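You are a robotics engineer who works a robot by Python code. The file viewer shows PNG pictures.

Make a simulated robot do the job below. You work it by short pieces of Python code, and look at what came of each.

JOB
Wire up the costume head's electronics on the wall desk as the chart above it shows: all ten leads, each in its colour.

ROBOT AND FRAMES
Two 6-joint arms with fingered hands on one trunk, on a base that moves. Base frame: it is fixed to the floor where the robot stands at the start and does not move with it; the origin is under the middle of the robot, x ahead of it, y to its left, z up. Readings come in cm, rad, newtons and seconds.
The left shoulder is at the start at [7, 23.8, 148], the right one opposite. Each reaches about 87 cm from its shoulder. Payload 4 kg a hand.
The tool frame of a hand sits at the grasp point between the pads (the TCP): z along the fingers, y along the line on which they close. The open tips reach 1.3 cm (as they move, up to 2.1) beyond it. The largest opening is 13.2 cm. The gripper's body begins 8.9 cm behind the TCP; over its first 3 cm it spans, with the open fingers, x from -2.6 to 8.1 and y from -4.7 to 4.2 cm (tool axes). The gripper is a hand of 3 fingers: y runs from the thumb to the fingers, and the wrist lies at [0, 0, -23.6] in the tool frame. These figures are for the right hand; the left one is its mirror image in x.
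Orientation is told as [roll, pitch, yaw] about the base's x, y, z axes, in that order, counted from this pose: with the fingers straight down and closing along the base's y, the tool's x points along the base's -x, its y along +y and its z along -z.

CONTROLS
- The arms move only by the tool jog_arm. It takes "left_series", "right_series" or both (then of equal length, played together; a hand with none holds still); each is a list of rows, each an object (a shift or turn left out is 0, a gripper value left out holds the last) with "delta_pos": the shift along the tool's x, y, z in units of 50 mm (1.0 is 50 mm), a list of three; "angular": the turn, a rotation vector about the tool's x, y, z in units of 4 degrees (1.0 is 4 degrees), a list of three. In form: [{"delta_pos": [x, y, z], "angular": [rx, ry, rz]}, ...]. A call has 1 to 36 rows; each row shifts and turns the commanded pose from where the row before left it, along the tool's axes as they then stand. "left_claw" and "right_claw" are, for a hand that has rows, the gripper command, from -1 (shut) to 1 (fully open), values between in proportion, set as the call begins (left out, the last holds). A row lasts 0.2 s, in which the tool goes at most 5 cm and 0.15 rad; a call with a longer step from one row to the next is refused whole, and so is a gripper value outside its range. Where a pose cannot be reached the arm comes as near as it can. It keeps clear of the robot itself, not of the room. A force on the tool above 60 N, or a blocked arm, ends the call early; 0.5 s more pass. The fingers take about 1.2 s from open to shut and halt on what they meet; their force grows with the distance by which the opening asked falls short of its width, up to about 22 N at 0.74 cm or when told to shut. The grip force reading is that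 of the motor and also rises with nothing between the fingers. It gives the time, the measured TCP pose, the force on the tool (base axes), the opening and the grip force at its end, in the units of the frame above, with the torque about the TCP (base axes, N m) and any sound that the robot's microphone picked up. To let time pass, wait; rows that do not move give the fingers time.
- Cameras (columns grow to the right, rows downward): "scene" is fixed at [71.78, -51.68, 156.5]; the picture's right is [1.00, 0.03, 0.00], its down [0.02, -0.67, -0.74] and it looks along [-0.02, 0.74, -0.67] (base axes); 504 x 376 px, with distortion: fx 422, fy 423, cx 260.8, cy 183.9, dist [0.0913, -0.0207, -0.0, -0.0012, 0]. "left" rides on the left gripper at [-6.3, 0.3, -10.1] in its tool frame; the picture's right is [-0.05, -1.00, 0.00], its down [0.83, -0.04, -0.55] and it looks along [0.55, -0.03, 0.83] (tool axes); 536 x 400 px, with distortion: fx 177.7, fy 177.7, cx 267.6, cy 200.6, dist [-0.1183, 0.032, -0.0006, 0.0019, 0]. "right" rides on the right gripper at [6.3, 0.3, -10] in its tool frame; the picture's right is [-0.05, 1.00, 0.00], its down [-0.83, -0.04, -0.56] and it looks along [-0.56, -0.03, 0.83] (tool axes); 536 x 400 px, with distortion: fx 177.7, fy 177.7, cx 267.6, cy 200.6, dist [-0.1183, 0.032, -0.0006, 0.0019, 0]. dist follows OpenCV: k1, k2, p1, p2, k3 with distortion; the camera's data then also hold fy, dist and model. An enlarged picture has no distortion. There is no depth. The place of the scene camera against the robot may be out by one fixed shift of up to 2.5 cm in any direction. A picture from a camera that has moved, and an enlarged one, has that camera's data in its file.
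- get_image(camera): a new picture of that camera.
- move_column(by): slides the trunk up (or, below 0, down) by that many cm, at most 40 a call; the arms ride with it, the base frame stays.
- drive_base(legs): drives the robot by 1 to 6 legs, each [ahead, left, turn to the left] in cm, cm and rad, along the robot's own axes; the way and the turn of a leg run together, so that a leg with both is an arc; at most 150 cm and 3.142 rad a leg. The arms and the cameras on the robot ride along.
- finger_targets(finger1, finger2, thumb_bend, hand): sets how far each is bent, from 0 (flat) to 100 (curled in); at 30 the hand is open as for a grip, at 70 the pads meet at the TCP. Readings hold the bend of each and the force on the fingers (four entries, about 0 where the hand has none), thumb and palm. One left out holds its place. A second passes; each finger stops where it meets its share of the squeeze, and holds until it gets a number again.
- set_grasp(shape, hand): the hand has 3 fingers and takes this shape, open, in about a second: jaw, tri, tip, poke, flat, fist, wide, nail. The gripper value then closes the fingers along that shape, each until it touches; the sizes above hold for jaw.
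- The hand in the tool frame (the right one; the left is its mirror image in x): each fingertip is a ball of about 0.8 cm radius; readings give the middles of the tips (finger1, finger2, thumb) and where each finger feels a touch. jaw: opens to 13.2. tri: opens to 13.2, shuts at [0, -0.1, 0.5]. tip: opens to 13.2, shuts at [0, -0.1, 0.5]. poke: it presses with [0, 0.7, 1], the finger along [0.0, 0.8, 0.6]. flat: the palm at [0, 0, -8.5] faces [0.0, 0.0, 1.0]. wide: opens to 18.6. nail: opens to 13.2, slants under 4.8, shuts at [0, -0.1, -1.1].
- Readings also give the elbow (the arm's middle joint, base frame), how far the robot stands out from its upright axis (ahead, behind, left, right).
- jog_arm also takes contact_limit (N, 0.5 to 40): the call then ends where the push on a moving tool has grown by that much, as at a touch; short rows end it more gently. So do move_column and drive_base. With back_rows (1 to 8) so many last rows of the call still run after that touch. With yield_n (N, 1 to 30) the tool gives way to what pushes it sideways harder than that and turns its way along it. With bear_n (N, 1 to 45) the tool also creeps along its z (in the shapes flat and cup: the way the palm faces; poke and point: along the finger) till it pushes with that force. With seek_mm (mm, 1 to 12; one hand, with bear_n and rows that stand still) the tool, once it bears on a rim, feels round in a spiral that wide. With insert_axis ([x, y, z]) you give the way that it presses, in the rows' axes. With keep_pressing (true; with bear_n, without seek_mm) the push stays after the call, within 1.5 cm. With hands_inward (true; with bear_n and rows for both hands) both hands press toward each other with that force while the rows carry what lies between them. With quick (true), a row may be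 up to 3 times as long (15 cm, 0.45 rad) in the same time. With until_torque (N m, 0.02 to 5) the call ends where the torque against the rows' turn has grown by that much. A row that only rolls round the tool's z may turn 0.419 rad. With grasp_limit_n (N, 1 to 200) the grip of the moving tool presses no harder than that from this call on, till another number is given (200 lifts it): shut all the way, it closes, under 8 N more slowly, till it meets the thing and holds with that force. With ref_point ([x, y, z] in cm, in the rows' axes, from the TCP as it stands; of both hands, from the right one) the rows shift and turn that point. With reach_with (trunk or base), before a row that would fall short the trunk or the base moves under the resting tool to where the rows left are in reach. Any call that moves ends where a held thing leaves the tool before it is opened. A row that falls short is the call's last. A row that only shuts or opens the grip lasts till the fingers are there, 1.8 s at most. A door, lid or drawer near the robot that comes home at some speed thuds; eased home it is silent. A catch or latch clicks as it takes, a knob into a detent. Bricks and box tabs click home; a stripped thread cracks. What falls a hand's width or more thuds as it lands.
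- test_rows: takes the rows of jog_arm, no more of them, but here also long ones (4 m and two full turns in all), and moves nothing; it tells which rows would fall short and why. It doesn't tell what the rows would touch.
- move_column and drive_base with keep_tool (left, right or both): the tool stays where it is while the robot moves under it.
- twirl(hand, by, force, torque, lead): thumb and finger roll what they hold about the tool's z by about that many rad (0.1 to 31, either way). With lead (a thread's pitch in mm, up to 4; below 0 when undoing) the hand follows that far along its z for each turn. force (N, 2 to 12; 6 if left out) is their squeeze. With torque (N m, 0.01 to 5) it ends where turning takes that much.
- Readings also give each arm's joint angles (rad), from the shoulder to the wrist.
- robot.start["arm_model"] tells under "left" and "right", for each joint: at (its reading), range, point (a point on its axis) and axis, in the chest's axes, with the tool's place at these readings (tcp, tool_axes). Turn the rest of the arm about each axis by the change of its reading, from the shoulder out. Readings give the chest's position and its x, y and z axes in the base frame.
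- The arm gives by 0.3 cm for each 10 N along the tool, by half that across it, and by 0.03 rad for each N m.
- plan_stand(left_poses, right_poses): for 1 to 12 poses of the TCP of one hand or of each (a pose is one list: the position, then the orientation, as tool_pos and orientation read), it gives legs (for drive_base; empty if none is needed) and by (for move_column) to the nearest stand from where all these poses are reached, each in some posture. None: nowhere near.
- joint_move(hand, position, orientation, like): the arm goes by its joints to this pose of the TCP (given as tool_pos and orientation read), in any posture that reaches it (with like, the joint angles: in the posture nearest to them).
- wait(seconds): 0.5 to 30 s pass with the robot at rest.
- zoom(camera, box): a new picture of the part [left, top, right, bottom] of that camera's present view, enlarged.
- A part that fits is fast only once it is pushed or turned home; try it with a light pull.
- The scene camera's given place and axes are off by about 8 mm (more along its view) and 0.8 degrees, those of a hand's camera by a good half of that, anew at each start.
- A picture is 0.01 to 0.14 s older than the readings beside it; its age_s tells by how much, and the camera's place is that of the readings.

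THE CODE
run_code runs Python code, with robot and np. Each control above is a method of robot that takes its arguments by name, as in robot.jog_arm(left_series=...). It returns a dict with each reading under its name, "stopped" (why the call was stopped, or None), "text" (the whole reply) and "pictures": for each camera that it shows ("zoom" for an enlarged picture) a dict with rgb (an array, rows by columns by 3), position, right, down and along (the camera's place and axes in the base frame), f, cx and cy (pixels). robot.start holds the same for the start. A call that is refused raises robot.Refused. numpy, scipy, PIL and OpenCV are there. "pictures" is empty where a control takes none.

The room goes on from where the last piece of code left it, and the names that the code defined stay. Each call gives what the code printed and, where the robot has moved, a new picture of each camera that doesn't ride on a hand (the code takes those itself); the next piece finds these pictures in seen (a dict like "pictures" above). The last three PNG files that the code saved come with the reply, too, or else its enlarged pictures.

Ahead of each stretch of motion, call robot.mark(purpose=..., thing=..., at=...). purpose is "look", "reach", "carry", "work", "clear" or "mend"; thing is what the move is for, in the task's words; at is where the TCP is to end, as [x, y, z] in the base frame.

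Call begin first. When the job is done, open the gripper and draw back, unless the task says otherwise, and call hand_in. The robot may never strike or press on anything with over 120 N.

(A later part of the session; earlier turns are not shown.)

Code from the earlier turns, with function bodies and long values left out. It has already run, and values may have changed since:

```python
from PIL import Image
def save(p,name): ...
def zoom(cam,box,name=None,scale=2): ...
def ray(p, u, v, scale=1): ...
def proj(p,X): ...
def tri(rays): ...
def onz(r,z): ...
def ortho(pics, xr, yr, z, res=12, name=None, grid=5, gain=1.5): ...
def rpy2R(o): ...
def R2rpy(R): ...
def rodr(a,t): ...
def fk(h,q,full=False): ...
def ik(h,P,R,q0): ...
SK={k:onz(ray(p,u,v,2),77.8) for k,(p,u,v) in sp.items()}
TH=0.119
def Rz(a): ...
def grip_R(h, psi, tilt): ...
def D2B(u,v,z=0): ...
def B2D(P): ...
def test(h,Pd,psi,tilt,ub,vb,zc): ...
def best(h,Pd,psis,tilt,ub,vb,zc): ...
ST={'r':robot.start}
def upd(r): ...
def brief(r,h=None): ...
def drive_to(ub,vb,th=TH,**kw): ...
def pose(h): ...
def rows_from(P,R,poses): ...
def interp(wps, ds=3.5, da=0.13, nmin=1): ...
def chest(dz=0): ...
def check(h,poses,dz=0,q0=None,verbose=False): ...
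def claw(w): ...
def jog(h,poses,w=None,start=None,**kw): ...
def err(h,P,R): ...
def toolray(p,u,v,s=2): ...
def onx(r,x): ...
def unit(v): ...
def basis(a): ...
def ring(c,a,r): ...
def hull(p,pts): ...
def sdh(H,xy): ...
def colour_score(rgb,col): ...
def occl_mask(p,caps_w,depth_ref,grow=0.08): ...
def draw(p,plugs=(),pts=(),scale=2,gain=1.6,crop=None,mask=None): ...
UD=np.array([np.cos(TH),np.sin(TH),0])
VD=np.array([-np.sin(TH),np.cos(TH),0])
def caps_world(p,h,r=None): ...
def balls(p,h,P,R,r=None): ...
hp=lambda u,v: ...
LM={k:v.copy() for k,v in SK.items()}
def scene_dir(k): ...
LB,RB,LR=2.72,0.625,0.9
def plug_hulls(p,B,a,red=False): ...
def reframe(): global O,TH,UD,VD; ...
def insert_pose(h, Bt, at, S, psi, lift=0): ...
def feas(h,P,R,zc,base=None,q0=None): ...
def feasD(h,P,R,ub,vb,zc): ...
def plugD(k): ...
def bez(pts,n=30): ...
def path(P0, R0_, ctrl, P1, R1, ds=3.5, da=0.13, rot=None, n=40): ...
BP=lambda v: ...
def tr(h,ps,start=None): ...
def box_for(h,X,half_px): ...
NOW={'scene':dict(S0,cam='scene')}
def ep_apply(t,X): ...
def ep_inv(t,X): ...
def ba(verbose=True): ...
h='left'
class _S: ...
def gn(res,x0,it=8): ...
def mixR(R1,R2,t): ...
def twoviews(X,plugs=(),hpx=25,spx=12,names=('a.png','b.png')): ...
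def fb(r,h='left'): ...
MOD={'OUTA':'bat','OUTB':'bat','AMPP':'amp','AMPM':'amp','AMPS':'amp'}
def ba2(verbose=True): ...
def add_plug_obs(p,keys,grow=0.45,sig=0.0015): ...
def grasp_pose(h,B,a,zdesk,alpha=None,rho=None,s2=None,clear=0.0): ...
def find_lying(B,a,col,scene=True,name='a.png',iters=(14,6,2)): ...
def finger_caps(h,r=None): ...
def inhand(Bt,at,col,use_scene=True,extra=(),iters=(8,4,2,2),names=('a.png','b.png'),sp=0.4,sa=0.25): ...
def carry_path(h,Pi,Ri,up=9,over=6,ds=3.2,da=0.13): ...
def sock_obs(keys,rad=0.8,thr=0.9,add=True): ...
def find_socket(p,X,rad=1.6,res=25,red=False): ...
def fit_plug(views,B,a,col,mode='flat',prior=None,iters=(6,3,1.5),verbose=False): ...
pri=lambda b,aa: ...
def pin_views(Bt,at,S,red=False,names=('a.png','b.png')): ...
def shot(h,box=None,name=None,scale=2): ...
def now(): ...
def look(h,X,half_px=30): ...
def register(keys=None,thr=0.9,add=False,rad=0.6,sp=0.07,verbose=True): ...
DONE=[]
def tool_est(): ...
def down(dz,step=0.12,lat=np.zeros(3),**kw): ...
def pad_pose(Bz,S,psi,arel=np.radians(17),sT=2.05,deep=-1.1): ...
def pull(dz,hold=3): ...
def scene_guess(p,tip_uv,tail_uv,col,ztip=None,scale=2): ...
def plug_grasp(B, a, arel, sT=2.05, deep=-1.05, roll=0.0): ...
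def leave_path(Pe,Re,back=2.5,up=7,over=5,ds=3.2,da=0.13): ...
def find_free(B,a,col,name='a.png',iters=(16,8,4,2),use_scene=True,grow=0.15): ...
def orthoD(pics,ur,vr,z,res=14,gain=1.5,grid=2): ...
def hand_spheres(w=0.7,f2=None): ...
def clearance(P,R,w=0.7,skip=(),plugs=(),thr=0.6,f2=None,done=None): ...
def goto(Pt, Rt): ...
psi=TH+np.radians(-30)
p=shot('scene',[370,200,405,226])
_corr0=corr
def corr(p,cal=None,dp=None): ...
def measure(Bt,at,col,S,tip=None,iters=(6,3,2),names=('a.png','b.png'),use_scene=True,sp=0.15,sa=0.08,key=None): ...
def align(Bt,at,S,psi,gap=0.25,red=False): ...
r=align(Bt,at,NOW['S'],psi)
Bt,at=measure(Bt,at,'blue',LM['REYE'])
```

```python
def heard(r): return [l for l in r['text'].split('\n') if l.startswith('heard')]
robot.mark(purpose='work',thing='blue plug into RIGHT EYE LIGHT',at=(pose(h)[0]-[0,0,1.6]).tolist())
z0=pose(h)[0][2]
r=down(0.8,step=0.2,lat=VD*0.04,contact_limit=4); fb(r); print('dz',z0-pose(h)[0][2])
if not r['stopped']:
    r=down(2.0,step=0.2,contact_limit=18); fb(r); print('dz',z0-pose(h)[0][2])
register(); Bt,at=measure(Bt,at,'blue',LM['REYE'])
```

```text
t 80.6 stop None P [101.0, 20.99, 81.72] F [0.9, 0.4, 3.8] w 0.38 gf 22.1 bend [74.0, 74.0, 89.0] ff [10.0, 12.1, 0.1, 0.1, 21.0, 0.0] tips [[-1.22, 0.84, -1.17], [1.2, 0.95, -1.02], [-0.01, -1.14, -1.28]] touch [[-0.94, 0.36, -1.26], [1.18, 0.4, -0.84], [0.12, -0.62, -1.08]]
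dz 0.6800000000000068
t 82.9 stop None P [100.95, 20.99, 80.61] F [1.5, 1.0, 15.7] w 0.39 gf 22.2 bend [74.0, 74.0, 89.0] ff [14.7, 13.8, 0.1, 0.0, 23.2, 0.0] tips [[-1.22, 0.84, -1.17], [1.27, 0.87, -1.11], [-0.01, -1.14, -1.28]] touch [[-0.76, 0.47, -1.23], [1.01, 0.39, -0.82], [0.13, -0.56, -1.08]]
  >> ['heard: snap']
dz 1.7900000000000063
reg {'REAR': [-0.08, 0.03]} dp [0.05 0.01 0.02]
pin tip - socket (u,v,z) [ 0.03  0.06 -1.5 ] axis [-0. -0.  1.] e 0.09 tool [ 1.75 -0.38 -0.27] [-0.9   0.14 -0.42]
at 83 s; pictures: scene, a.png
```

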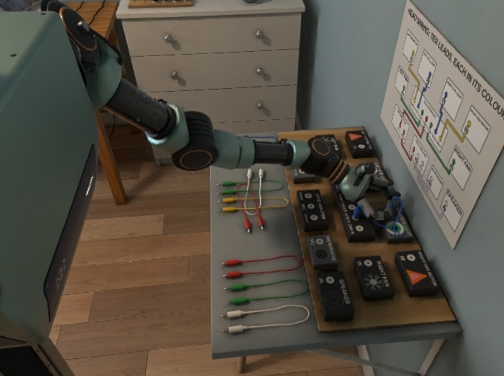

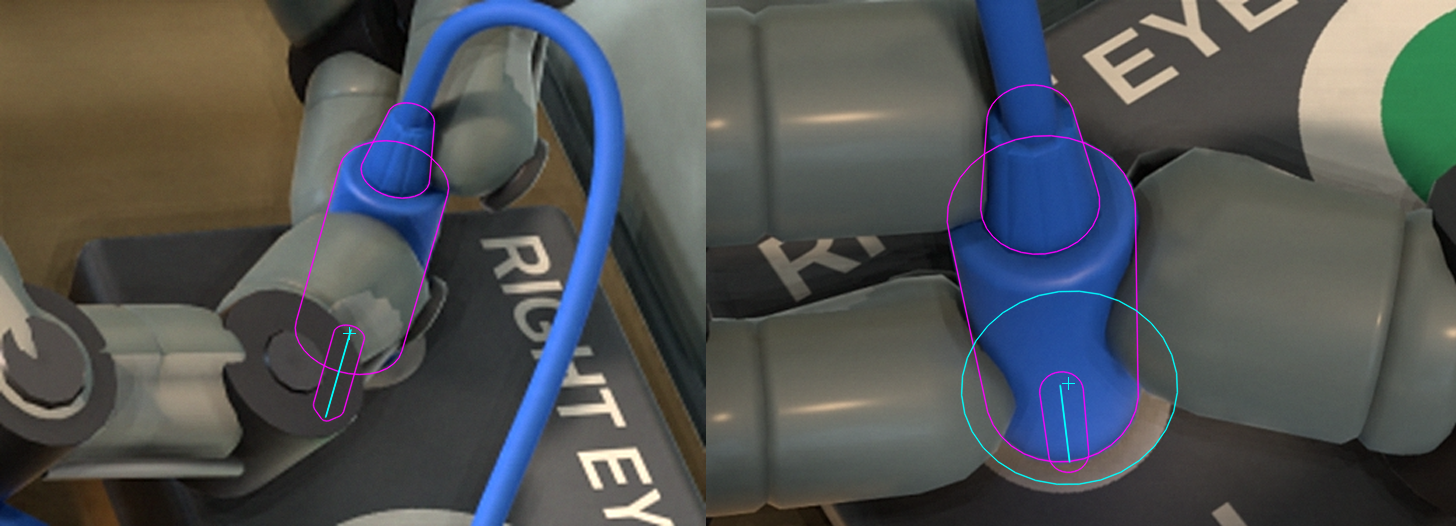

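```python
def pull_test():
    r=ST['r']; F=r.get('left_mean force',r['left_force'])[2]; z0=pose(h)[0][2]
    r=pull(max(F,0)/15+0.15); F=r['left_mean force'][2]
    if F>-2.0: r=pull((F+3)/14); F=r['left_mean force'][2]
    print('pull F %.1f moved %.2f'%(F,pose(h)[0][2]-z0),heard(r)); return F
pull_test(); DONE.append('REYE')
arel=np.radians(22); att=np.array([-np.cos(arel),0,-np.sin(arel)]); Btt=np.array([0,-0.03,-0.95])-att*2.05
HD=list(range(-60,41,10))
for k in SK:
    if k in DONE: continue
    o=[]
    for d in HD:
        c=clearance(*insert_pose(h,Btt,att,LM[k],TH+np.radians(d)),w=1.8,done=[j for j in SK if j!=k],thr=0.1)
        o.append('%d:'%d+','.join('%s%.1f'%(j[1:] if j[0]=='p' else j.lower(),v) for j,v in c.items() if j!=MOD[k]))
    print(k,' | '.join(o))
```

```text
pull F -2.3 moved 0.06 []
OUTA -60: | -50: | -40: | -30: | -20: | -10:OUTB-0.2 | 0:OUTB-0.9 | 10:OUTB-1.4 | 20:OUTB-1.0 | 30:OUTB-0.6 | 40:OUTB-0.1
OUTB -60: | -50: | -40:OUTA-0.1 | -30:OUTA-0.7 | -20:OUTA-1.3 | -10:OUTA-1.2 | 0:OUTA-1.1 | 10:OUTA-0.4 | 20: | 30: | 40:
AMPP -60: | -50: | -40: | -30: | -20: | -10:AMPM-0.3 | 0:AMPM-0.9 | 10:AMPM-1.4 | 20:AMPM-0.9 | 30:AMPM-0.5 | 40:AMPM0.1,AMPS0.1
AMPM -60: | -50: | -40:AMPP-0.1 | -30:AMPP-0.6 | -20:AMPP-1.2 | -10:AMPP-1.1,AMPS-0.3 | 0:AMPP-1.1,AMPS-0.9 | 10:AMPP-0.5,AMPS-1.4 | 20:AMPS-0.9 | 30:AMPS-0.5 | 40:AMPS0.1
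AMPS -60:AMPP-0.9 | -50:AMPP-0.6 | -40:AMPP-0.5,AMPM-0.1 | -30:AMPP-0.2,AMPM-0.6 | -20:AMPM-1.2 | -10:AMPM-1.1 | 0:AMPM-1.1 | 10:AMPM-0.5 | 20: | 30:MIC-0.2 | 40:MIC-0.2
LFAN -60: | -50: | -40: | -30: | -20: | -10: | 0: | 10:OUTA-0.8 | 20:OUTA-0.6 | 30:OUTA-0.6,OUTB0.1 | 40:OUTA-0.8,OUTB-0.8
LEAR -60: | -50: | -40: | -30: | -20: | -10:LFAN-0.0 | 0:LFAN-0.0 | 10:LFAN-0.0 | 20: | 30: | 40:
LEYE -60: | -50:EARL-0.6 | -40:EARL-1.2 | -30:EARL-1.1,EYEL-0.8 | -20:EARL-1.1,EYEL-1.3 | -10:EARL-1.0,EYEL-1.3,FANL-0.5 | 0:EYEL-1.3,FANL-1.3 | 10:EYEL-1.2,FANL-1.3,POW-0.1 | 20:EYEL-0.3,FANL-1.2,POW-0.9 | 30:FANL-1.3,POW-0.7 | 40:FANL-0.5,POW-0.8,FANR-0.1
EARL -60: | -50: | -40: | -30:OUTA-0.7 | -20:OUTA-0.1,OUTB-0.4 | -10:OUTB-0.3,EYEL-0.3 | 0:OUTB-0.3,EYEL-0.8 | 10:OUTB-0.3,EYEL-1.3 | 20:EYEL-0.8 | 30:EYEL-0.3,FANL-0.4 | 40:AMPP-0.2,FANL-0.4
EYEL -60: | -50: | -40:OUTA-0.3,OUTB0.1,EARL0.0 | -30:OUTB-0.2,EARL-0.6 | -20:OUTB-0.4,EARL-1.2 | -10:OUTB0.0,EARL-1.1,FANL-0.3 | 0:EARL-1.0,FANL-0.9 | 10:EARL-0.5,FANL-1.3 | 20:AMPP-0.0,EARL0.1,FANL-0.8 | 30:AMPP-0.8,FANL-0.3,POW-0.4 | 40:AMPM0.0,POW-0.4
FANL -60:EARL-0.9 | -50:EARL-1.0 | -40:OUTB-0.6,EARL-1.1,EYEL-0.0 | -30:EARL-0.7,EYEL-0.6 | -20:EYEL-1.2 | -10:AMPP-0.1,EYEL-1.0,POW-0.3 | 0:AMPP-0.4,EYEL-1.0,POW-0.9 | 10:AMPP-0.3,EYEL-0.5,POW-1.3 | 20:AMPP-0.4,EYEL0.1,POW-0.8 | 30:AMPP-0.1,AMPM-1.0,POW-0.3,FANR-0.4 | 40:FANR-0.4
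POW -60:EYEL-0.9 | -50:EYEL-1.0 | -40:EYEL-1.1,FANL-0.0 | -30:AMPP-0.1,EYEL-0.7,FANL-0.6 | -20:AMPP-0.4,FANL-1.2 | -10:AMPP-0.3,AMPM0.0,FANL-1.1,FANR-0.3 | 0:AMPP-0.4,AMPM-0.4,FANL-1.0,FANR-0.9 | 10:AMPP-0.1,AMPM-0.3,FANL-0.5,FANR-1.3 | 20:AMPM-0.3,FANL0.1,FANR-0.8 | 30:AMPM-0.2,AMPS-1.1,FANR-0.3,EYER-0.4 | 40:EYER-0.4
FANR -60:FANL-0.9 | -50:FANL-1.0 | -40:FANL-1.1,POW-0.0 | -30:AMPP-0.9,AMPM0.0,FANL-0.7,POW-0.6 | -20:AMPP0.0,AMPM-0.4,POW-1.2 | -10:AMPM-0.3,POW-1.1,EYER-0.3 | 0:AMPM-0.4,AMPS-0.3,POW-1.0,EYER-0.9 | 10:AMPM-0.2,AMPS-0.2,POW-0.5,EYER-1.3 | 20:AMPS-0.3,POW0.1,EYER-0.8 | 30:AMPS-0.2,EYER-0.3,EARR-0.4 | 40:EARR-0.4
EARR -60:FANR-0.9 | -50:FANR-1.0 | -40:AMPM-0.3,AMPS0.1,FANR-1.1,EYER-0.0 | -30:AMPS-0.4,FANR-0.7,EYER-0.6 | -20:AMPS-0.3,EYER-1.2 | -10:AMPS0.1,EYER-1.0 | 0:EYER-1.0,MIC0.1 | 10:EYER-0.5 | 20:EYER0.1 | 30:MIC0.1 | 40:
MIC -60:AMPS-1.1 | -50:AMPS-1.0 | -40:AMPS-0.9 | -30:AMPS-0.5 | -20: | -10: | 0: | 10: | 20: | 30: | 40:
SPK -60: | -50: | -40: | -30: | -20: | -10: | 0: | 10: | 20: | 30: | 40:
RFAN -60: | -50:MIC0.1 | -40:MIC-0.9 | -30:MIC-0.3 | -20: | -10: | 0:SPK-0.4 | 10:SPK-1.0 | 20:SPK-0.9 | 30:SPK-0.9 | 40:SPK-0.8
REAR -60: | -50:EARR-0.4 | -40: | -30: | -20: | -10:RFAN0.1 | 0:RFAN0.1 | 10:RFAN0.1 | 20: | 30: | 40:
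at 86 s; pictures: scene
```

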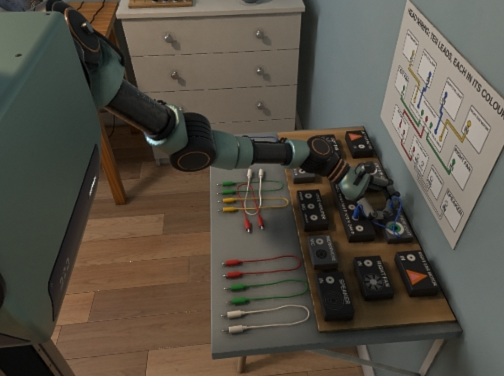

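```python
def pinch_pose(B,a,alpha=np.radians(24),rho=np.radians(-3),sP=2.35):
    att=np.array([-np.cos(alpha),0,-np.sin(alpha)]); Btt=np.array([-0.58,-0.05,-0.3])-att*sP
    y=unit(np.cross([0,0,1.],a)); y=rodr(a,rho)@y
    Rw=np.stack([a,y,np.cross(a,y)],1); Rt=np.stack([att,np.array([0,1.,0]),np.cross(att,[0,1.,0])],1); R=Rw@Rt.T
    return B-R@Btt,R,Btt,att
ZP=76.57
def lying(k): B,a=plugD(k); B=B.copy(); B[2]=ZP; return B,a
B,a=lying('gR1'); Pg,Rg,Btp,atp=pinch_pose(B,a); print(R2rpy(Rg),clearance(Pg,Rg,2.3,plugs=[(k,lying(k)) for k in ('rR2','gR2')]))
for zc in (135,137,139): print(zc,feas(h,Pg,Rg,zc)[1:],feas(h,Pg+[0,0,3],Rg,zc)[1:])
def release(w=2.2,back=2.0,up=1.2):
    P,R=pose(h); f=unit(R[:,2]*[1,1,0]); P1=P-f*back+[0,0,up]
    robot.mark(purpose='clear',thing='plug, now home',at=P1.tolist())
    r=jog(h,[(P-[0,0,0.1],R),(P-[0,0,0.1],R),(P+(P1-P)*0.35,R),(P1,R)],w=w,contact_limit=8); print('release',r['stopped'],r['left_force'],r['left_finger forces'],heard(r)); return r
r=release(w=2.3,back=1.5,up=2.0)
if not r['stopped']:
    r=upd(robot.move_column(by=8.5)); fb(r)
    Ph=Pg+[0,0,3.0]; P,R=pose(h)
    ps=path(P,R,[P-UD*10+[0,0,2],Ph+[0,0,8]+UD*4],Ph,Rg,ds=3.5,rot=[(0.8,mixR(R,Rg,0.8))]); print(len(ps),check(h,ps),tr(h,ps),[clearance(p,r_,2.3,thr=1.5) for p,r_ in ps])
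    pz=shot('scene',[265,140,425,260]); Image.fromarray(draw(corr(pz),gain=1.8,scale=1.5)).save('b.png')
```

```text
[-0.06  0.42  0.15] {'desk': 0.06, 'prR2': -0.47, 'pgR2': 0.01}
135 (np.float64(5.28859659978614e-11), np.float64(0.09384732931011408)) (np.float64(0.004402767326853882), np.float64(4.1208504653056366e-07))
137 (np.float64(1.1355944798889157e-09), np.float64(0.15804723494375472)) (np.float64(2.129305672371376e-07), np.float64(0.06224472278561688))
139 (np.float64(2.6776336904934524e-14), np.float64(0.22399058564702257)) (np.float64(7.77084231964245e-15), np.float64(0.12576306572559992))
release None [1.1, -0.5, -0.4] [0.0, 0.0, 0.0, 0.0, 0.0, 0.0] []
t 90.5 stop None P [99.64, 21.44, 91.39] F [-0.2, 0.0, 0.9] w 2.32 gf 0.1 bend [68.0, 69.0, 52.0] ff [0.1, 0.0, 0.0, 0.0, 0.0, 0.0] tips [[-1.16, 1.9, -1.1], [1.21, 1.86, -1.15], [0.04, -2.07, -1.18]] touch None
14 (np.float64(0.0), np.float64(0.068), np.float64(0.37), array([-0.04, -0.16,  0.  ,  1.56, -0.08, -1.94,  1.63])) left hand would fall short: row 13 (row 13: the arm would meet the robot's body; short by 1.4 cm and 0.07 rad; another posture of the arm reaches the last pose; with reach_with the robot looks for a place from which the rows are in reach) [{}, {}, {}, {}, {}, {}, {}, {}, {}, {}, {}, {}, {}, {}]
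at 91 s; pictures: scene, b.png
```

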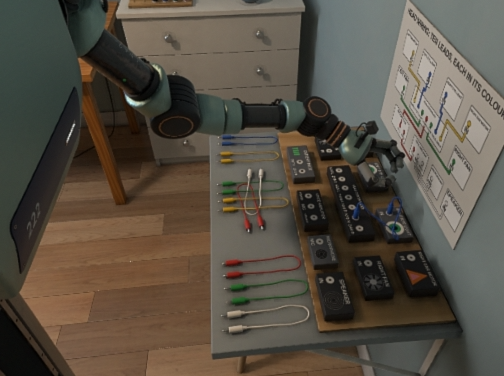

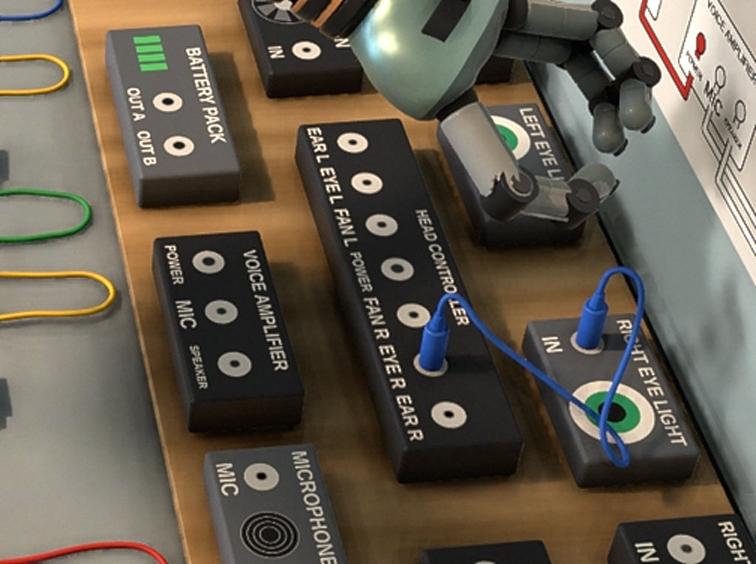

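```python
def try_paths(cands):
    for ps in cands:
        t=tr(h,ps)
        if 'short' not in t: return ps
        print('  x',t[:150])
    return None
P,R=pose(h)
cands=[path(P,R,[P-UD*10+[0,0,2],Ph+[0,0,ov]+UD*du+VD*dv],Ph,Rg,ds=3.5,rot=[(0.8,mixR(R,Rg,0.8))]) for ov,du,dv in ((6,6,4),(5,8,6),(4,8,8))]
ps=try_paths(cands)
if ps:
    print([clearance(p,r_,2.3,thr=1.5) for p,r_ in ps])
    print(tr(h,ps+interp([(Ph,Rg),(Pg,Rg)],ds=1.0)))
```

```text
[{}, {}, {}, {}, {}, {}, {}, {}, {}, {}, {}, {}, {}, {}]
every row is in reach
at 91 s; pictures: scene
```

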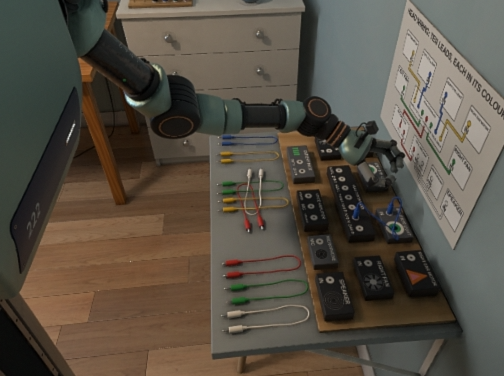

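```python
robot.mark(purpose='reach',thing='green lead, first plug',at=Pg.tolist())
r=jog(h,ps); fb(r)
def find_lying(B,a,col,name='a.png',iters=(14,6,2),others=()):
    now(); P,R=tool_est(); pts=[B-a*1.6,B+a*4]+[x for _,(b,aa) in others for x in (b,b+aa*3.6)]
    pa=look('left',pts,20); qa=corr(pa,dp=NOW['dp']); caps=[(P+R@x,P+R@y,r_) for x,y,r_ in finger_caps('left')]; views=[(qa,occl_mask(qa,caps,99,0.12))]
    out=[]
    for c,(b,aa) in [(col,(B,a))]+list(others):
        b2,a2,e=fit_plug(views,b,aa,c,iters=iters); out.append((b2,a2,c=='red')); d=Rz(-TH)@a2
        print(c,B2D(b2),'moved',(Rz(-TH)@(b2-b))[:2],'heading %.1f e %.2f'%(np.degrees(np.arctan2(d[1],d[0])),e))
    if name: Image.fromarray(draw(qa,out,gain=1.5,scale=1.5)).save(name)
    return [(o[0],o[1]) for o in out]
L=find_lying(B,a,'green',others=[('red',lying('rR2')),('green',lying('gR2'))])
```

```text
t 93.8 stop None P [63.85, 0.74, 79.56] F [-0.3, -0.4, 1.0] w 2.32 gf 0.0 bend [68.0, 69.0, 52.0] ff [0.1, 0.0, 0.0, 0.1, 0.0, 0.0] tips [[-1.16, 1.9, -1.1], [1.21, 1.86, -1.15], [0.04, -2.07, -1.18]] touch None
green [-30.93 -21.67  76.57] moved [0.2  0.06] heading 3.0 e 0.26
red [-31.65 -18.42  76.57] moved [0.13 0.01] heading 3.0 e 0.17
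green [-30.76 -24.9   76.57] moved [0.19 0.13] heading 2.8 e 0.24
at 94 s; pictures: scene, a.png
```

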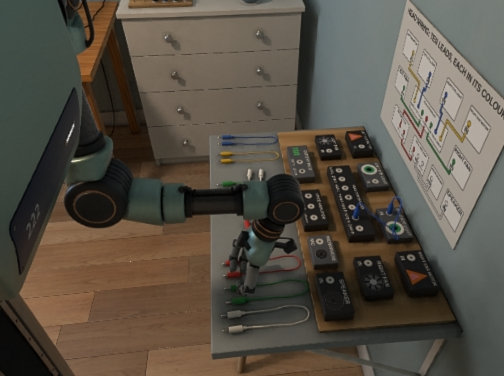

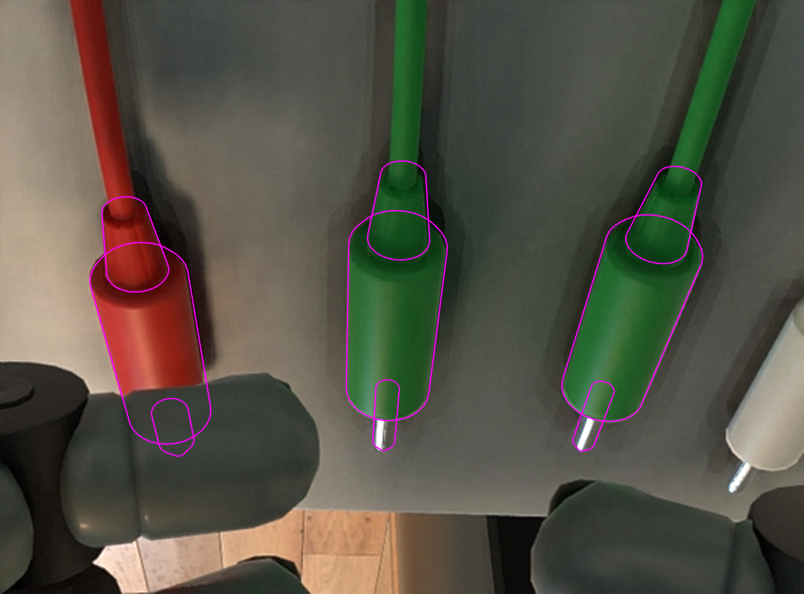

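```python
def fuse(Bh,ah,Bs):
    # slide the hand camera's estimate along its ray until it matches the scene camera's place along the plug
    c=corr(now(),dp=NOW['dp'])['position']; C=Bh+ah*1.4; d=unit(C-c); t=((Bs-Bh)@ah)/(d@ah); return Bh+d*t
B1,a1=L[0]; B1=fuse(B1,a1,B); print(B2D(B1))
Pg,Rg,Btp,atp=pinch_pose(B1,a1)
def pinch(Pg,Rg,extra=0.15,lim=3,force=16):
    Pc,Rc=goto(Pg,Rg); P,R=pose(h)
    ps=interp([(P,R),(Pc+[0,0,1.6],Rc),(Pc+[0,0,0.5],Rc)],ds=0.5,da=0.06)+[(Pc+[0,0,z],Rc) for z in np.arange(0.38,-extra-0.01,-0.12)]
    r=jog(h,ps,contact_limit=lim); fb(r); print('pose err',err(h,Pc,Rc)[0]); return r
def close(force): 
    r=upd(robot.jog_arm(left_series=[{}]*2,left_claw=-1,grasp_limit_n=force)); fb(r); return r
r=pinch(Pg,Rg,extra=0.1)
pa4,ps4=twoviews([B1-a1*1.5,B1+a1*4],[],hpx=45,names=None); Image.fromarray(draw(corr(pa4),[(B1,a1,False)],gain=1.5,scale=1.5)).save('a.png')
```

```text
[-31.13 -21.7   76.36]
t 96.7 stop stopped in row 11 (left hand): the force on the tool changed by as much as was asked; the commanded pose now lies on the row's line, as far along as the tool got P [64.2, 1.0, 76.65] F [0.0, 1.6, 3.4] w 2.31 gf 0.1 bend [68.0, 69.0, 52.0] ff [0.3, 0.0, 0.1, 0.0, 2.0, 0.0] tips [[-1.16, 1.9, -1.1], [1.21, 1.86, -1.15], [-0.03, -2.04, -1.2]] touch [None, None, [-0.24, -3.23, -0.75]]
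  >> ["stopped in row 11 (left hand): the force on the tool changed by as much as was asked; the commanded pose now lies on the row's line, as far along as the tool got"]
pose err [0.21 0.06 0.36]
at 99 s; pictures: scene, a.png
```

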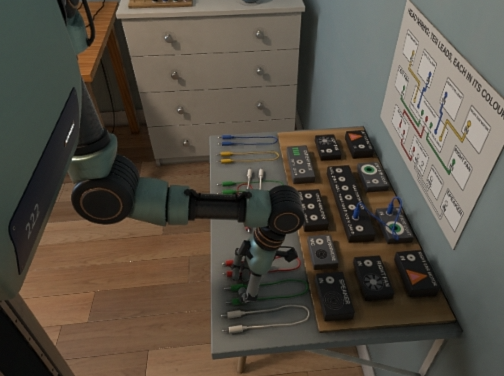

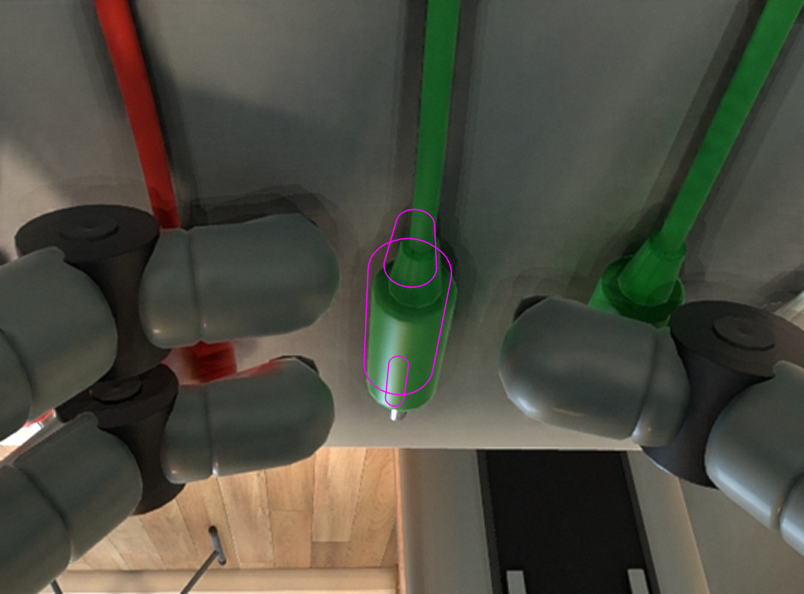

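```python
def pinch_state(B,a,col,zp=76.6,name=None):
    B=B.copy(); B[2]=zp; (B,a),=find_lying(B,a,col,name=name,iters=(8,4,2)); P,R=tool_est(); c=P+R@[-0.58,-0.05,-0.3]; d=c-B
    lat=np.cross([0,0,1.],a); print('pinch at s %.2f lat %.2f dz %.2f'%(d@a,d@lat,d[2])); return B,a,d@a,d@lat
B1,a1,s_,l_=pinch_state(B1,a1,'green')
P,R=pose(h); Pn=P+a1*(2.33-s_)-np.cross([0,0,1.],a1)*l_*0.7
r=jog(h,[(Pn,R)]*2,w=0,grasp_limit_n=14); fb(r)
P,R=pose(h); r=jog(h,[(P+[0,0,z],R) for z in (0.4,1.0,1.8,2.6)]); fb(r)
NOW['t']=None; now(); P,R=tool_est()
Bt,at=measure(Btp,atp,'green',P+R@Btp-(R@atp)*1.4,iters=(10,5,3,2),sp=0.3,sa=0.2); print(np.degrees(np.arcsin(-at[2])))
```

```text
green [-31.19 -21.76  76.6 ] moved [-0.07 -0.06] heading 2.7 e 0.23
pinch at s 2.61 lat 0.04 dz 0.08
t 101.0 stop None P [64.1, 0.9, 76.56] F [0.0, 1.4, 2.0] w 0.46 gf 0.1 bend [73.0, 74.0, 59.0] ff [2.5, 0.7, 0.0, 0.0, 2.7, 0.0] tips [[-1.16, 1.0, -1.06], [1.17, 0.85, -1.11], [0.02, -1.27, -1.1]] touch [[-0.71, 0.8, -0.43], [0.69, 0.34, -0.26], [-0.4, -0.67, -0.26]]
t 103.3 stop None P [63.99, 0.92, 79.02] F [-0.4, -0.1, -0.2] w 0.01 gf 14.3 bend [72.0, 78.0, 88.0] ff [10.6, 0.0, 0.1, 0.0, 10.9, 0.0] tips [[-1.16, 1.2, -0.81], [1.19, 0.14, -1.43], [0.04, -0.99, -1.21]] touch [[-0.67, 0.86, -0.09], None, [-0.39, -0.38, -0.37]]
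pin tip - socket (u,v,z) [ 0.06 -0.24  0.53] axis [ 0.97  0.15 -0.16] e 0.22 tool [ 1.66 -0.17  0.38] [-0.96  0.11 -0.25]
14.492393318639023
at 103 s; pictures: scene, a.png
```

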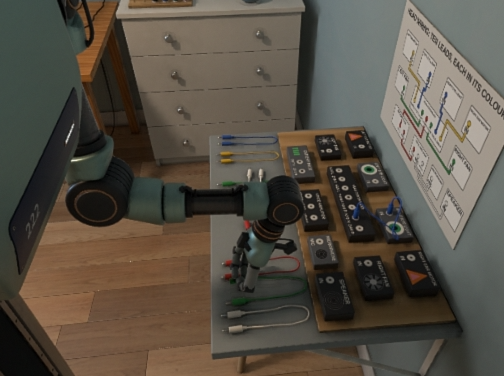

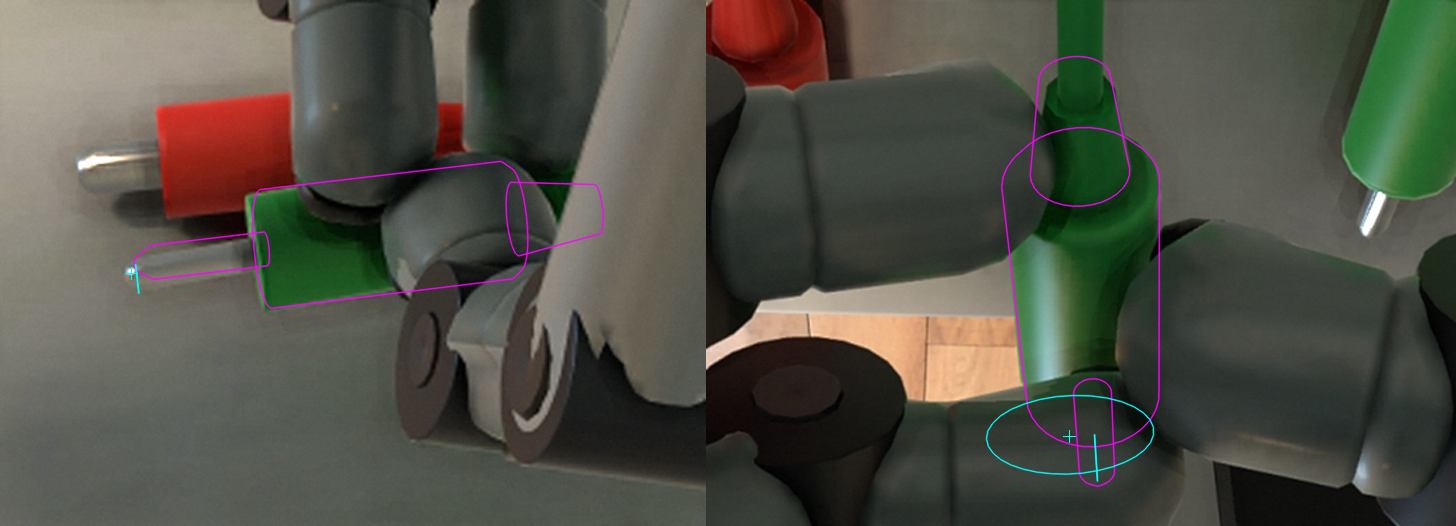

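```python
def nominal(ar=21):
    att=np.array([-np.cos(np.radians(ar)),0,-np.sin(np.radians(ar))]); return np.array([-0.58,-0.05,-0.3])-att*2.38,att
def carry(Bt,at,key,psi,col,gap=0.9,up=9,over=6,via=None,go=True):
    lp=0.95 if col=='red' else 1.4
    Pi,Ri=insert_pose(h,Bt,at,LM[key],psi,lift=lp+gap); P,R=pose(h); cands=[]
    for du,dv in ((1,0),(4,3),(6,6)):
        ctrl=[P+[0,0,up]+UD*du+VD*dv]+([via] if via is not None else [])+[Pi+[0,0,over]-UD*2]
        cands.append(path(P,R,ctrl,Pi,Ri,ds=3.2,rot=[(0.1,mixR(R,Ri,0.1)),(0.85,mixR(R,Ri,0.95))]))
    ps=try_paths(cands)
    if ps is None: return None
    c=[(i,clearance(p,r_,0.7,thr=0.3)) for i,(p,r_) in enumerate(ps)]; c=[x for x in c if x[1]]; ck=check(h,ps)
    print('rows',len(ps),'maxstep',ck[2],'q',ck[3],'clear',c,'pin zmin over board %.1f'%min([(p+r_@(Bt-at*lp))[2] for p,r_ in ps[:-1] if B2D(p)[0]>-16]+[99]))
    if not go: return ps
    robot.mark(purpose='carry',thing='%s lead, plug to %s'%(col,NAME[key]),at=(Pi-[0,0,lp+gap]).tolist())
    r=jog(h,ps); fb(r); return r
NAME={'OUTA':'BATTERY PACK OUT A','OUTB':'BATTERY PACK OUT B','AMPP':'VOICE AMPLIFIER POWER','AMPM':'VOICE AMPLIFIER MIC','AMPS':'VOICE AMPLIFIER SPEAKER','LFAN':'LEFT FAN','RFAN':'RIGHT FAN','LEAR':'LEFT EAR MOTOR','REAR':'RIGHT EAR MOTOR','LEYE':'LEFT EYE LIGHT','REYE':'RIGHT EYE LIGHT','EARL':'EAR L','EYEL':'EYE L','FANL':'FAN L','POW':'HEAD CONTROLLER POWER','FANR':'FAN R','EYER':'EYE R','EARR':'EAR R','MIC':'MICROPHONE','SPK':'SPEAKER'}
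Bt,at=nominal(); psi=TH+np.radians(-25)
r=carry(Bt,at,'RFAN',psi,'green')
if r:
    register(add=True); Bt,at=measure(Bt,at,'green',LM['RFAN'],iters=(10,5,3,2),sp=0.25,sa=0.12)
```

```text
x left hand would fall short: row 1, 2, 3 (row 1: the arm would meet the robot's body; short by 0.4 cm and 0.017 rad; another posture of the arm reaches
rows 14 maxstep 0.51 q [ 0.04  0.08  0.    1.17  1.55 -0.43 -0.06] clear [] pin zmin over board 82.2
t 107.2 stop None P [92.55, 6.14, 83.28] F [0.0, -0.4, -0.6] w 0.01 gf 14.2 bend [72.0, 79.0, 88.0] ff [10.4, 0.1, 0.0, 0.1, 10.8, 0.1] tips [[-1.16, 1.2, -0.81], [1.19, 0.14, -1.43], [0.04, -0.99, -1.21]] touch [[-0.68, 0.79, -0.11], None, [-0.34, -0.33, -0.25]]
reg {'REAR': [0.04, 0.08]} dp [-0.01 -0.05 -0.01]
pin tip - socket (u,v,z) [ 0.14 -0.16  1.02] axis [0.   0.05 1.  ] e 0.16 tool [ 1.54 -0.03  0.73] [-0.92  0.05 -0.38]
at 107 s; pictures: scene, a.png
```

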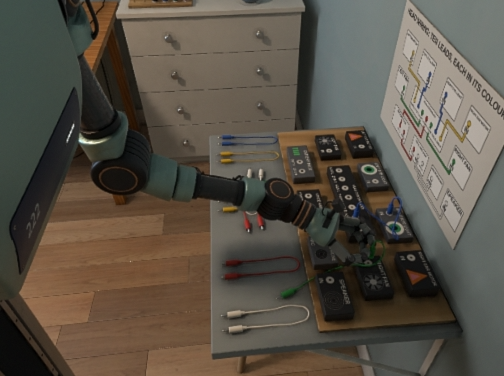

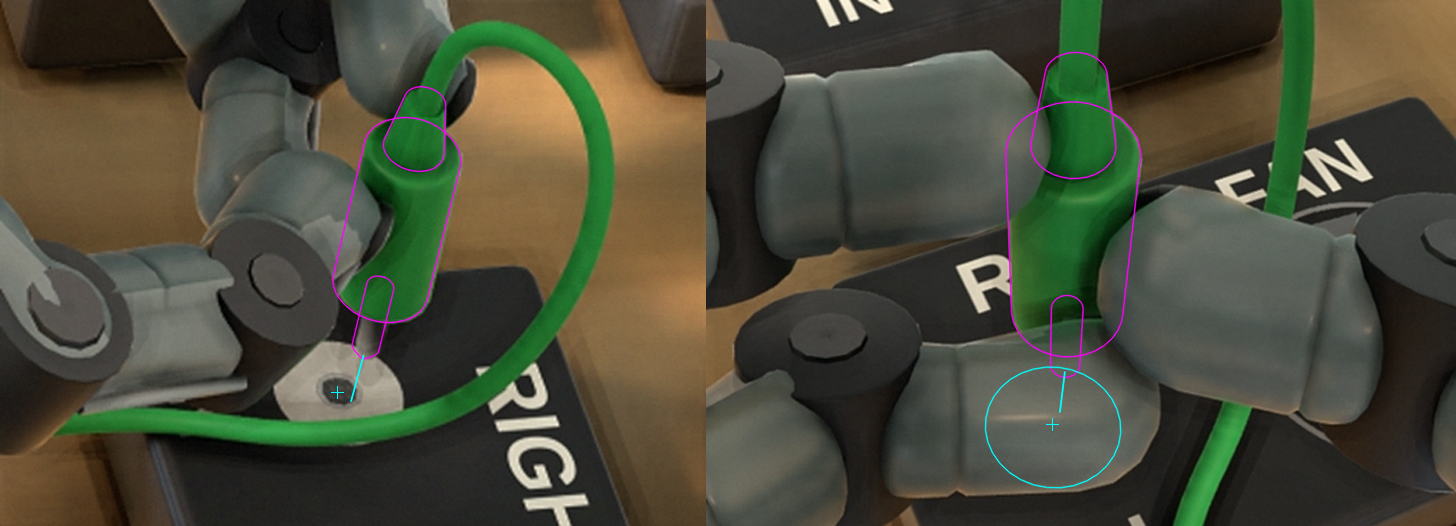

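```python
r=align(Bt,at,NOW['S'],psi); fb(r)
register(); Bt,at=measure(Bt,at,'green',LM['RFAN'])
```

```text
t 108.2 stop None P [92.28, 6.0, 82.71] F [0.3, 0.0, 0.3] w 0.01 gf 14.0 bend [72.0, 79.0, 88.0] ff [10.8, 0.0, 0.0, 0.0, 11.3, 0.0] tips [[-1.16, 1.2, -0.81], [1.19, 0.14, -1.43], [0.04, -0.99, -1.21]] touch [[-0.68, 0.91, 0.0], None, [-0.37, -0.41, -0.31]]
reg {'REAR': [0.0, 0.02]} dp [-0.   -0.02 -0.  ]
pin tip - socket (u,v,z) [ 0.01 -0.03  0.38] axis [-0.01  0.    1.  ] e 0.16 tool [ 1.54 -0.02  0.75] [-0.92  0.04 -0.38]
at 108 s; pictures: scene, a.png
```

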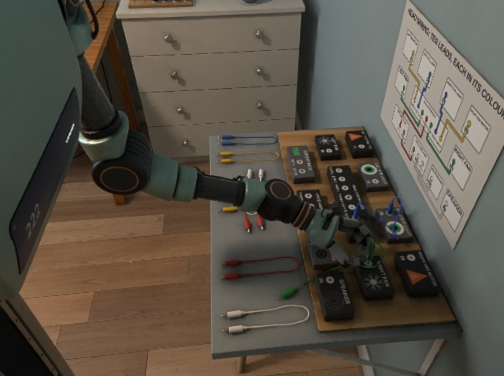

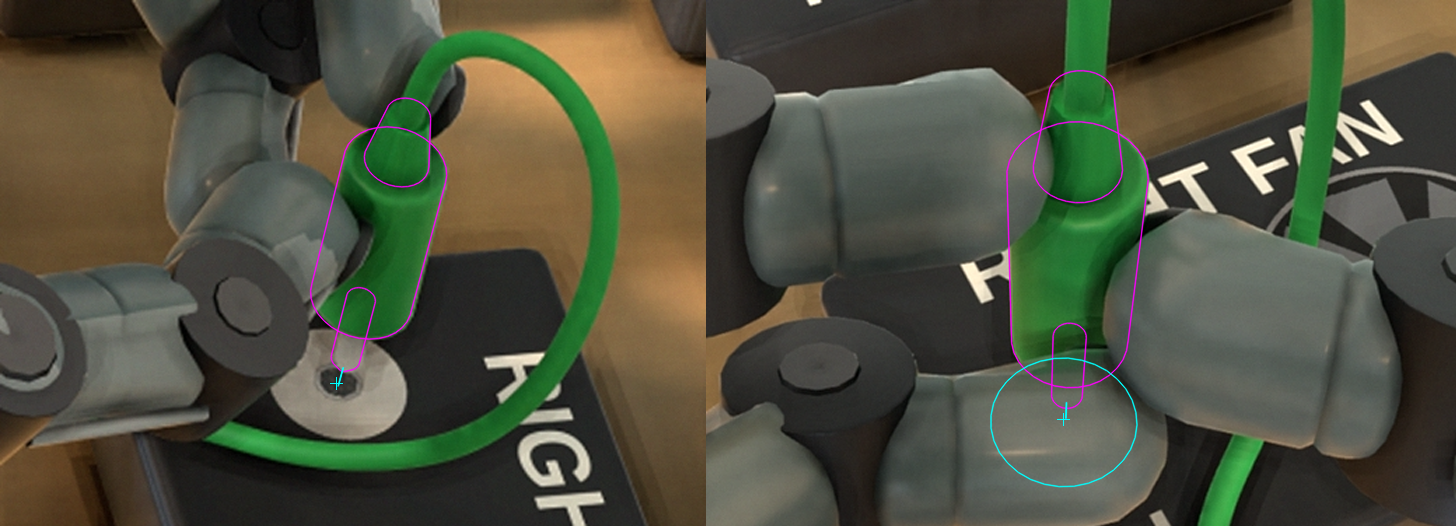

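```python
robot.mark(purpose='work',thing='green plug into RIGHT FAN',at=(pose(h)[0]-[0,0,1.8]).tolist())
z0=pose(h)[0][2]
r=down(0.95,step=0.2,contact_limit=4); fb(r); print('dz',z0-pose(h)[0][2])
if not r['stopped']:
    r=down(1.7,step=0.15,contact_limit=16,left_claw=-1,grasp_limit_n=200); fb(r); print('dz',z0-pose(h)[0][2])
register(); Bt,at=measure(Bt,at,'green',LM['RFAN'],iters=(10,5,3,2),sp=0.4)
```

```text
t 109.7 stop None P [92.22, 6.08, 81.69] F [-0.2, -0.9, 3.5] w 0.01 gf 13.9 bend [72.0, 79.0, 87.0] ff [11.7, 0.1, 0.0, 0.0, 12.3, 0.0] tips [[-1.16, 1.2, -0.81], [1.19, 0.14, -1.43], [0.04, -0.97, -1.09]] touch [[-0.74, 0.73, -0.1], None, [-0.46, -0.48, -0.3]]
dz 1.019999999999996
t 112.4 stop None P [92.41, 5.95, 80.72] F [-1.3, 1.0, 14.0] w 0.01 gf 21.9 bend [72.0, 79.0, 87.0] ff [20.6, 0.0, 0.0, 0.1, 20.1, 0.0] tips [[-1.22, 1.22, -0.93], [1.23, -0.12, -1.4], [0.04, -0.97, -1.09]] touch [[-0.87, 0.66, -0.24], None, [-0.31, -0.48, -0.36]]
  >> ['heard: snap']
dz 1.9899999999999949
reg {'REAR': [-0.12, -0.03]} dp [0.02 0.03 0.04]
pin tip - socket (u,v,z) [-0.02  0.01 -1.38] axis [ 0.01 -0.02  1.  ] e 0.21 tool [ 1.37 -0.01  0.59] [-0.93  0.04 -0.36]
at 112 s; pictures: scene, a.png
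```

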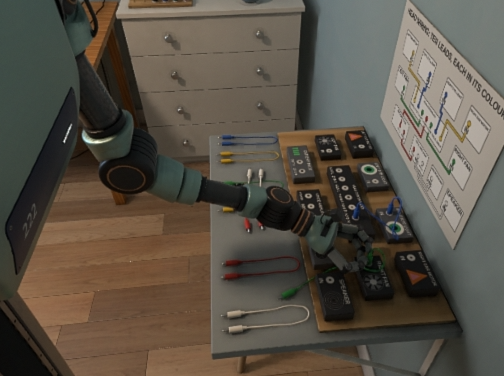

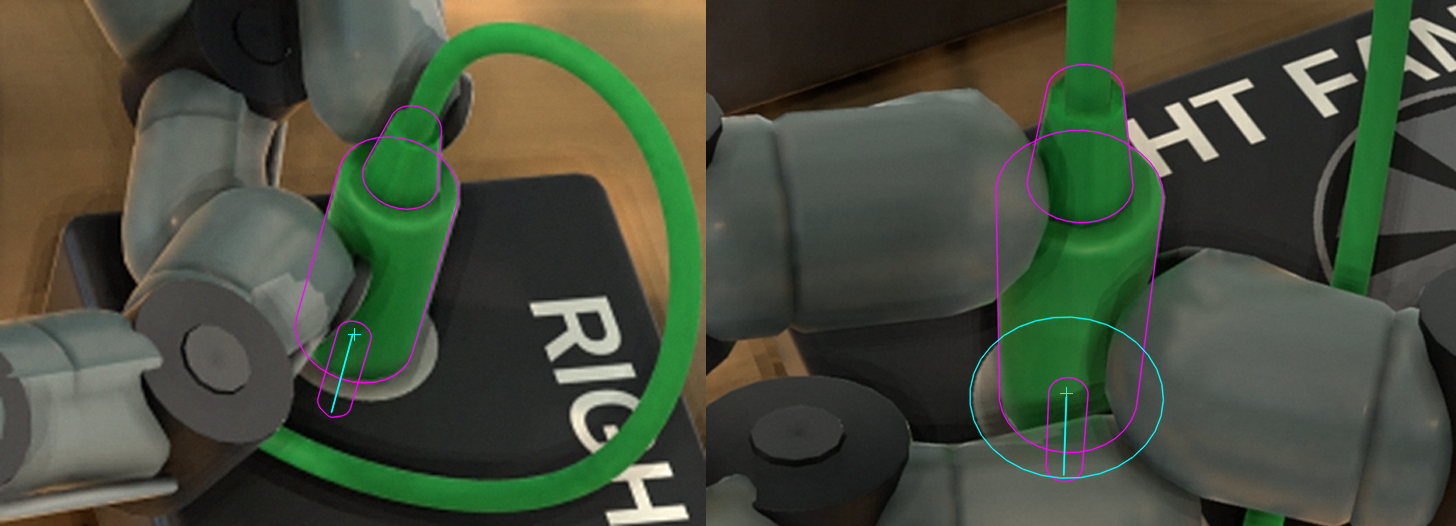

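```python
pull_test(); DONE.append('RFAN')
pz=shot('scene',[262,262,332,314]); Image.fromarray(draw(corr(pz),gain=2.0,scale=2)).save('a.png')
```

```text
pull F -3.6 moved 0.14 []
at 115 s; pictures: scene, a.png
```

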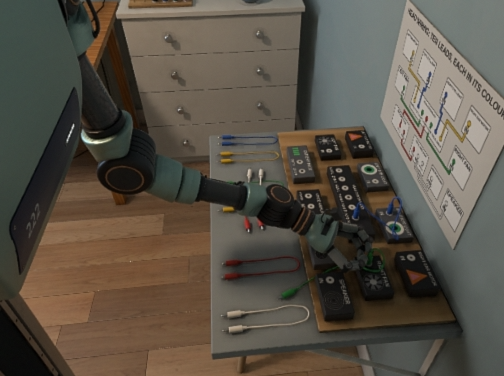

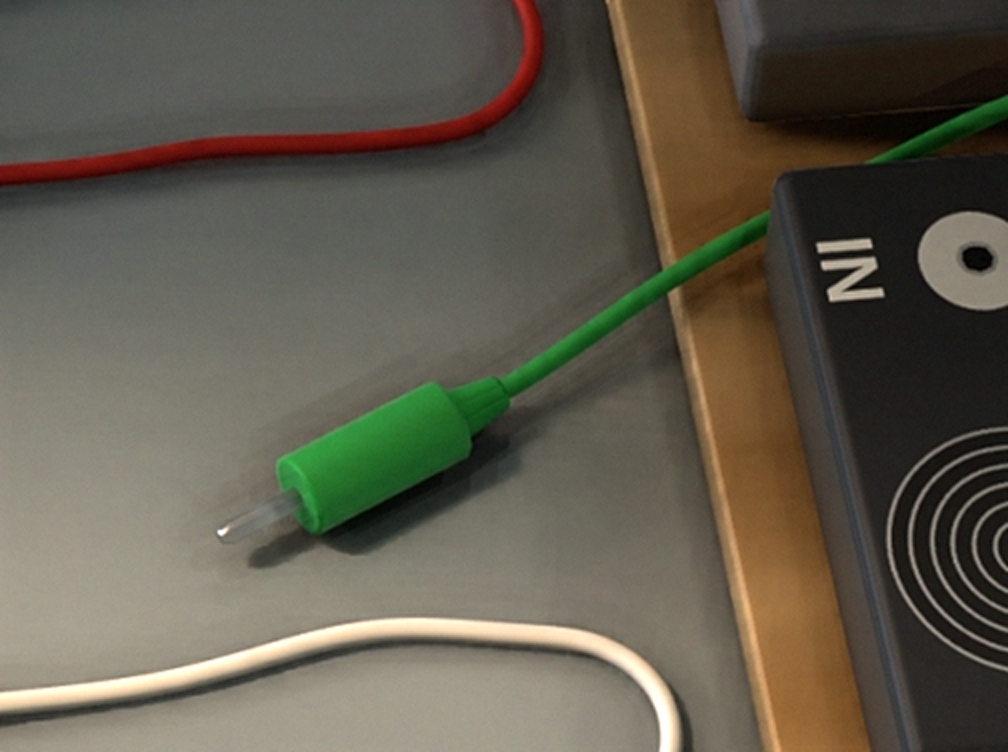

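```python
ZP=76.6
def scene_flat(p,tip_uv,tail_uv,col,scale=2,z=None):
    q=corr(p); z=ZP if z is None else z; T=onz(ray(q,*tip_uv,scale),z); E=onz(ray(q,*tail_uv,scale),z); a=unit(E-T); lp=0.95 if col=='red' else 1.4
    B,a,e=fit_plug([(q,None)],T+a*lp,a,col,iters=(10,5,2)); d=Rz(-TH)@a
    print('scene',B2D(B),'heading %.1f len %.2f (%.2f) e %.2f'%(np.degrees(np.arctan2(d[1],d[0])),np.linalg.norm(E-T),lp+LB+LR,e)); return B,a
def approach(Ph,Rh,thing,w=2.3,up=7,go=True,fwd=3):
    P,R=pose(h); f=unit(R[:,2]*[1,1,0]); cands=[]
    for ov,du,dv in ((5,1.5,0),(4,5,4),(3,8,8)):
        cands.append(path(P,R,[P-f*fwd+[0,0,up],Ph+[0,0,ov]+UD*du+VD*dv],Ph,Rh,ds=3.4,rot=[(0.15,mixR(R,Rh,0.08)),(0.8,mixR(R,Rh,0.8))]))
    ps=try_paths(cands)
    if ps is None: return None
    c=[(i,clearance(p,r_,w,thr=0.5)) for i,(p,r_) in enumerate(ps)]; c=[x for x in c if x[1]]; print('rows',len(ps),'maxstep',check(h,ps)[2],'clear',c)
    if not go or any(min(x[1].values())<0 for x in c): return None
    robot.mark(purpose='reach',thing=thing,at=(Ph-[0,0,3]).tolist())
    r=jog(h,ps); fb(r); return r
Bs,as_=scene_flat(pz,(219,535),(508,388),'green')
Pg,Rg,Btp,atp=pinch_pose(Bs,as_,alpha=np.radians(22),rho=0); print(clearance(Pg,Rg,2.3,thr=1.0),feas(h,Pg,Rg,137)[:3])
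r=release(w=2.3)
if not r['stopped']:
    r=approach(Pg+[0,0,2.6],Rg,'green lead, second plug')
    if r: register(); (B1,a1),=find_lying(Bs,as_,'green')
```

```text
scene [-20.13 -24.84  76.6 ] heading 24.5 len 5.08 (5.02) e 0.19
{'desk': 0.2} (array([ 0.3 , -0.12,  0.  ,  1.07,  0.07, -1.71,  2.06]), np.float64(3.317692158570239e-11), np.float64(0.2823916612161357))
release None [0.4, 0.5, 0.1] [0.0, 0.1, 0.0, 0.0, 0.1, 0.0] []
  x left hand would fall short: row 10, 11 (row 10: the arm would meet the robot's body; short by 0.7 cm and 0.052 rad; another posture of the arm reaches
rows 14 maxstep 0.63 clear []
t 121.5 stop None P [75.03, -0.51, 78.94] F [0.5, 0.2, 0.0] w 2.3 gf 0.1 bend [68.0, 69.0, 52.0] ff [0.0, 0.0, 0.1, 0.0, 0.0, 0.0] tips [[-1.23, 2.02, -1.06], [1.23, 1.95, -1.06], [-0.02, -2.09, -1.15]] touch None
reg {} dp [0. 0. 0.]
green [-20.08 -24.92  76.6 ] moved [ 0.05 -0.08] heading 24.4 e 0.17
at 122 s; pictures: scene, a.png
```

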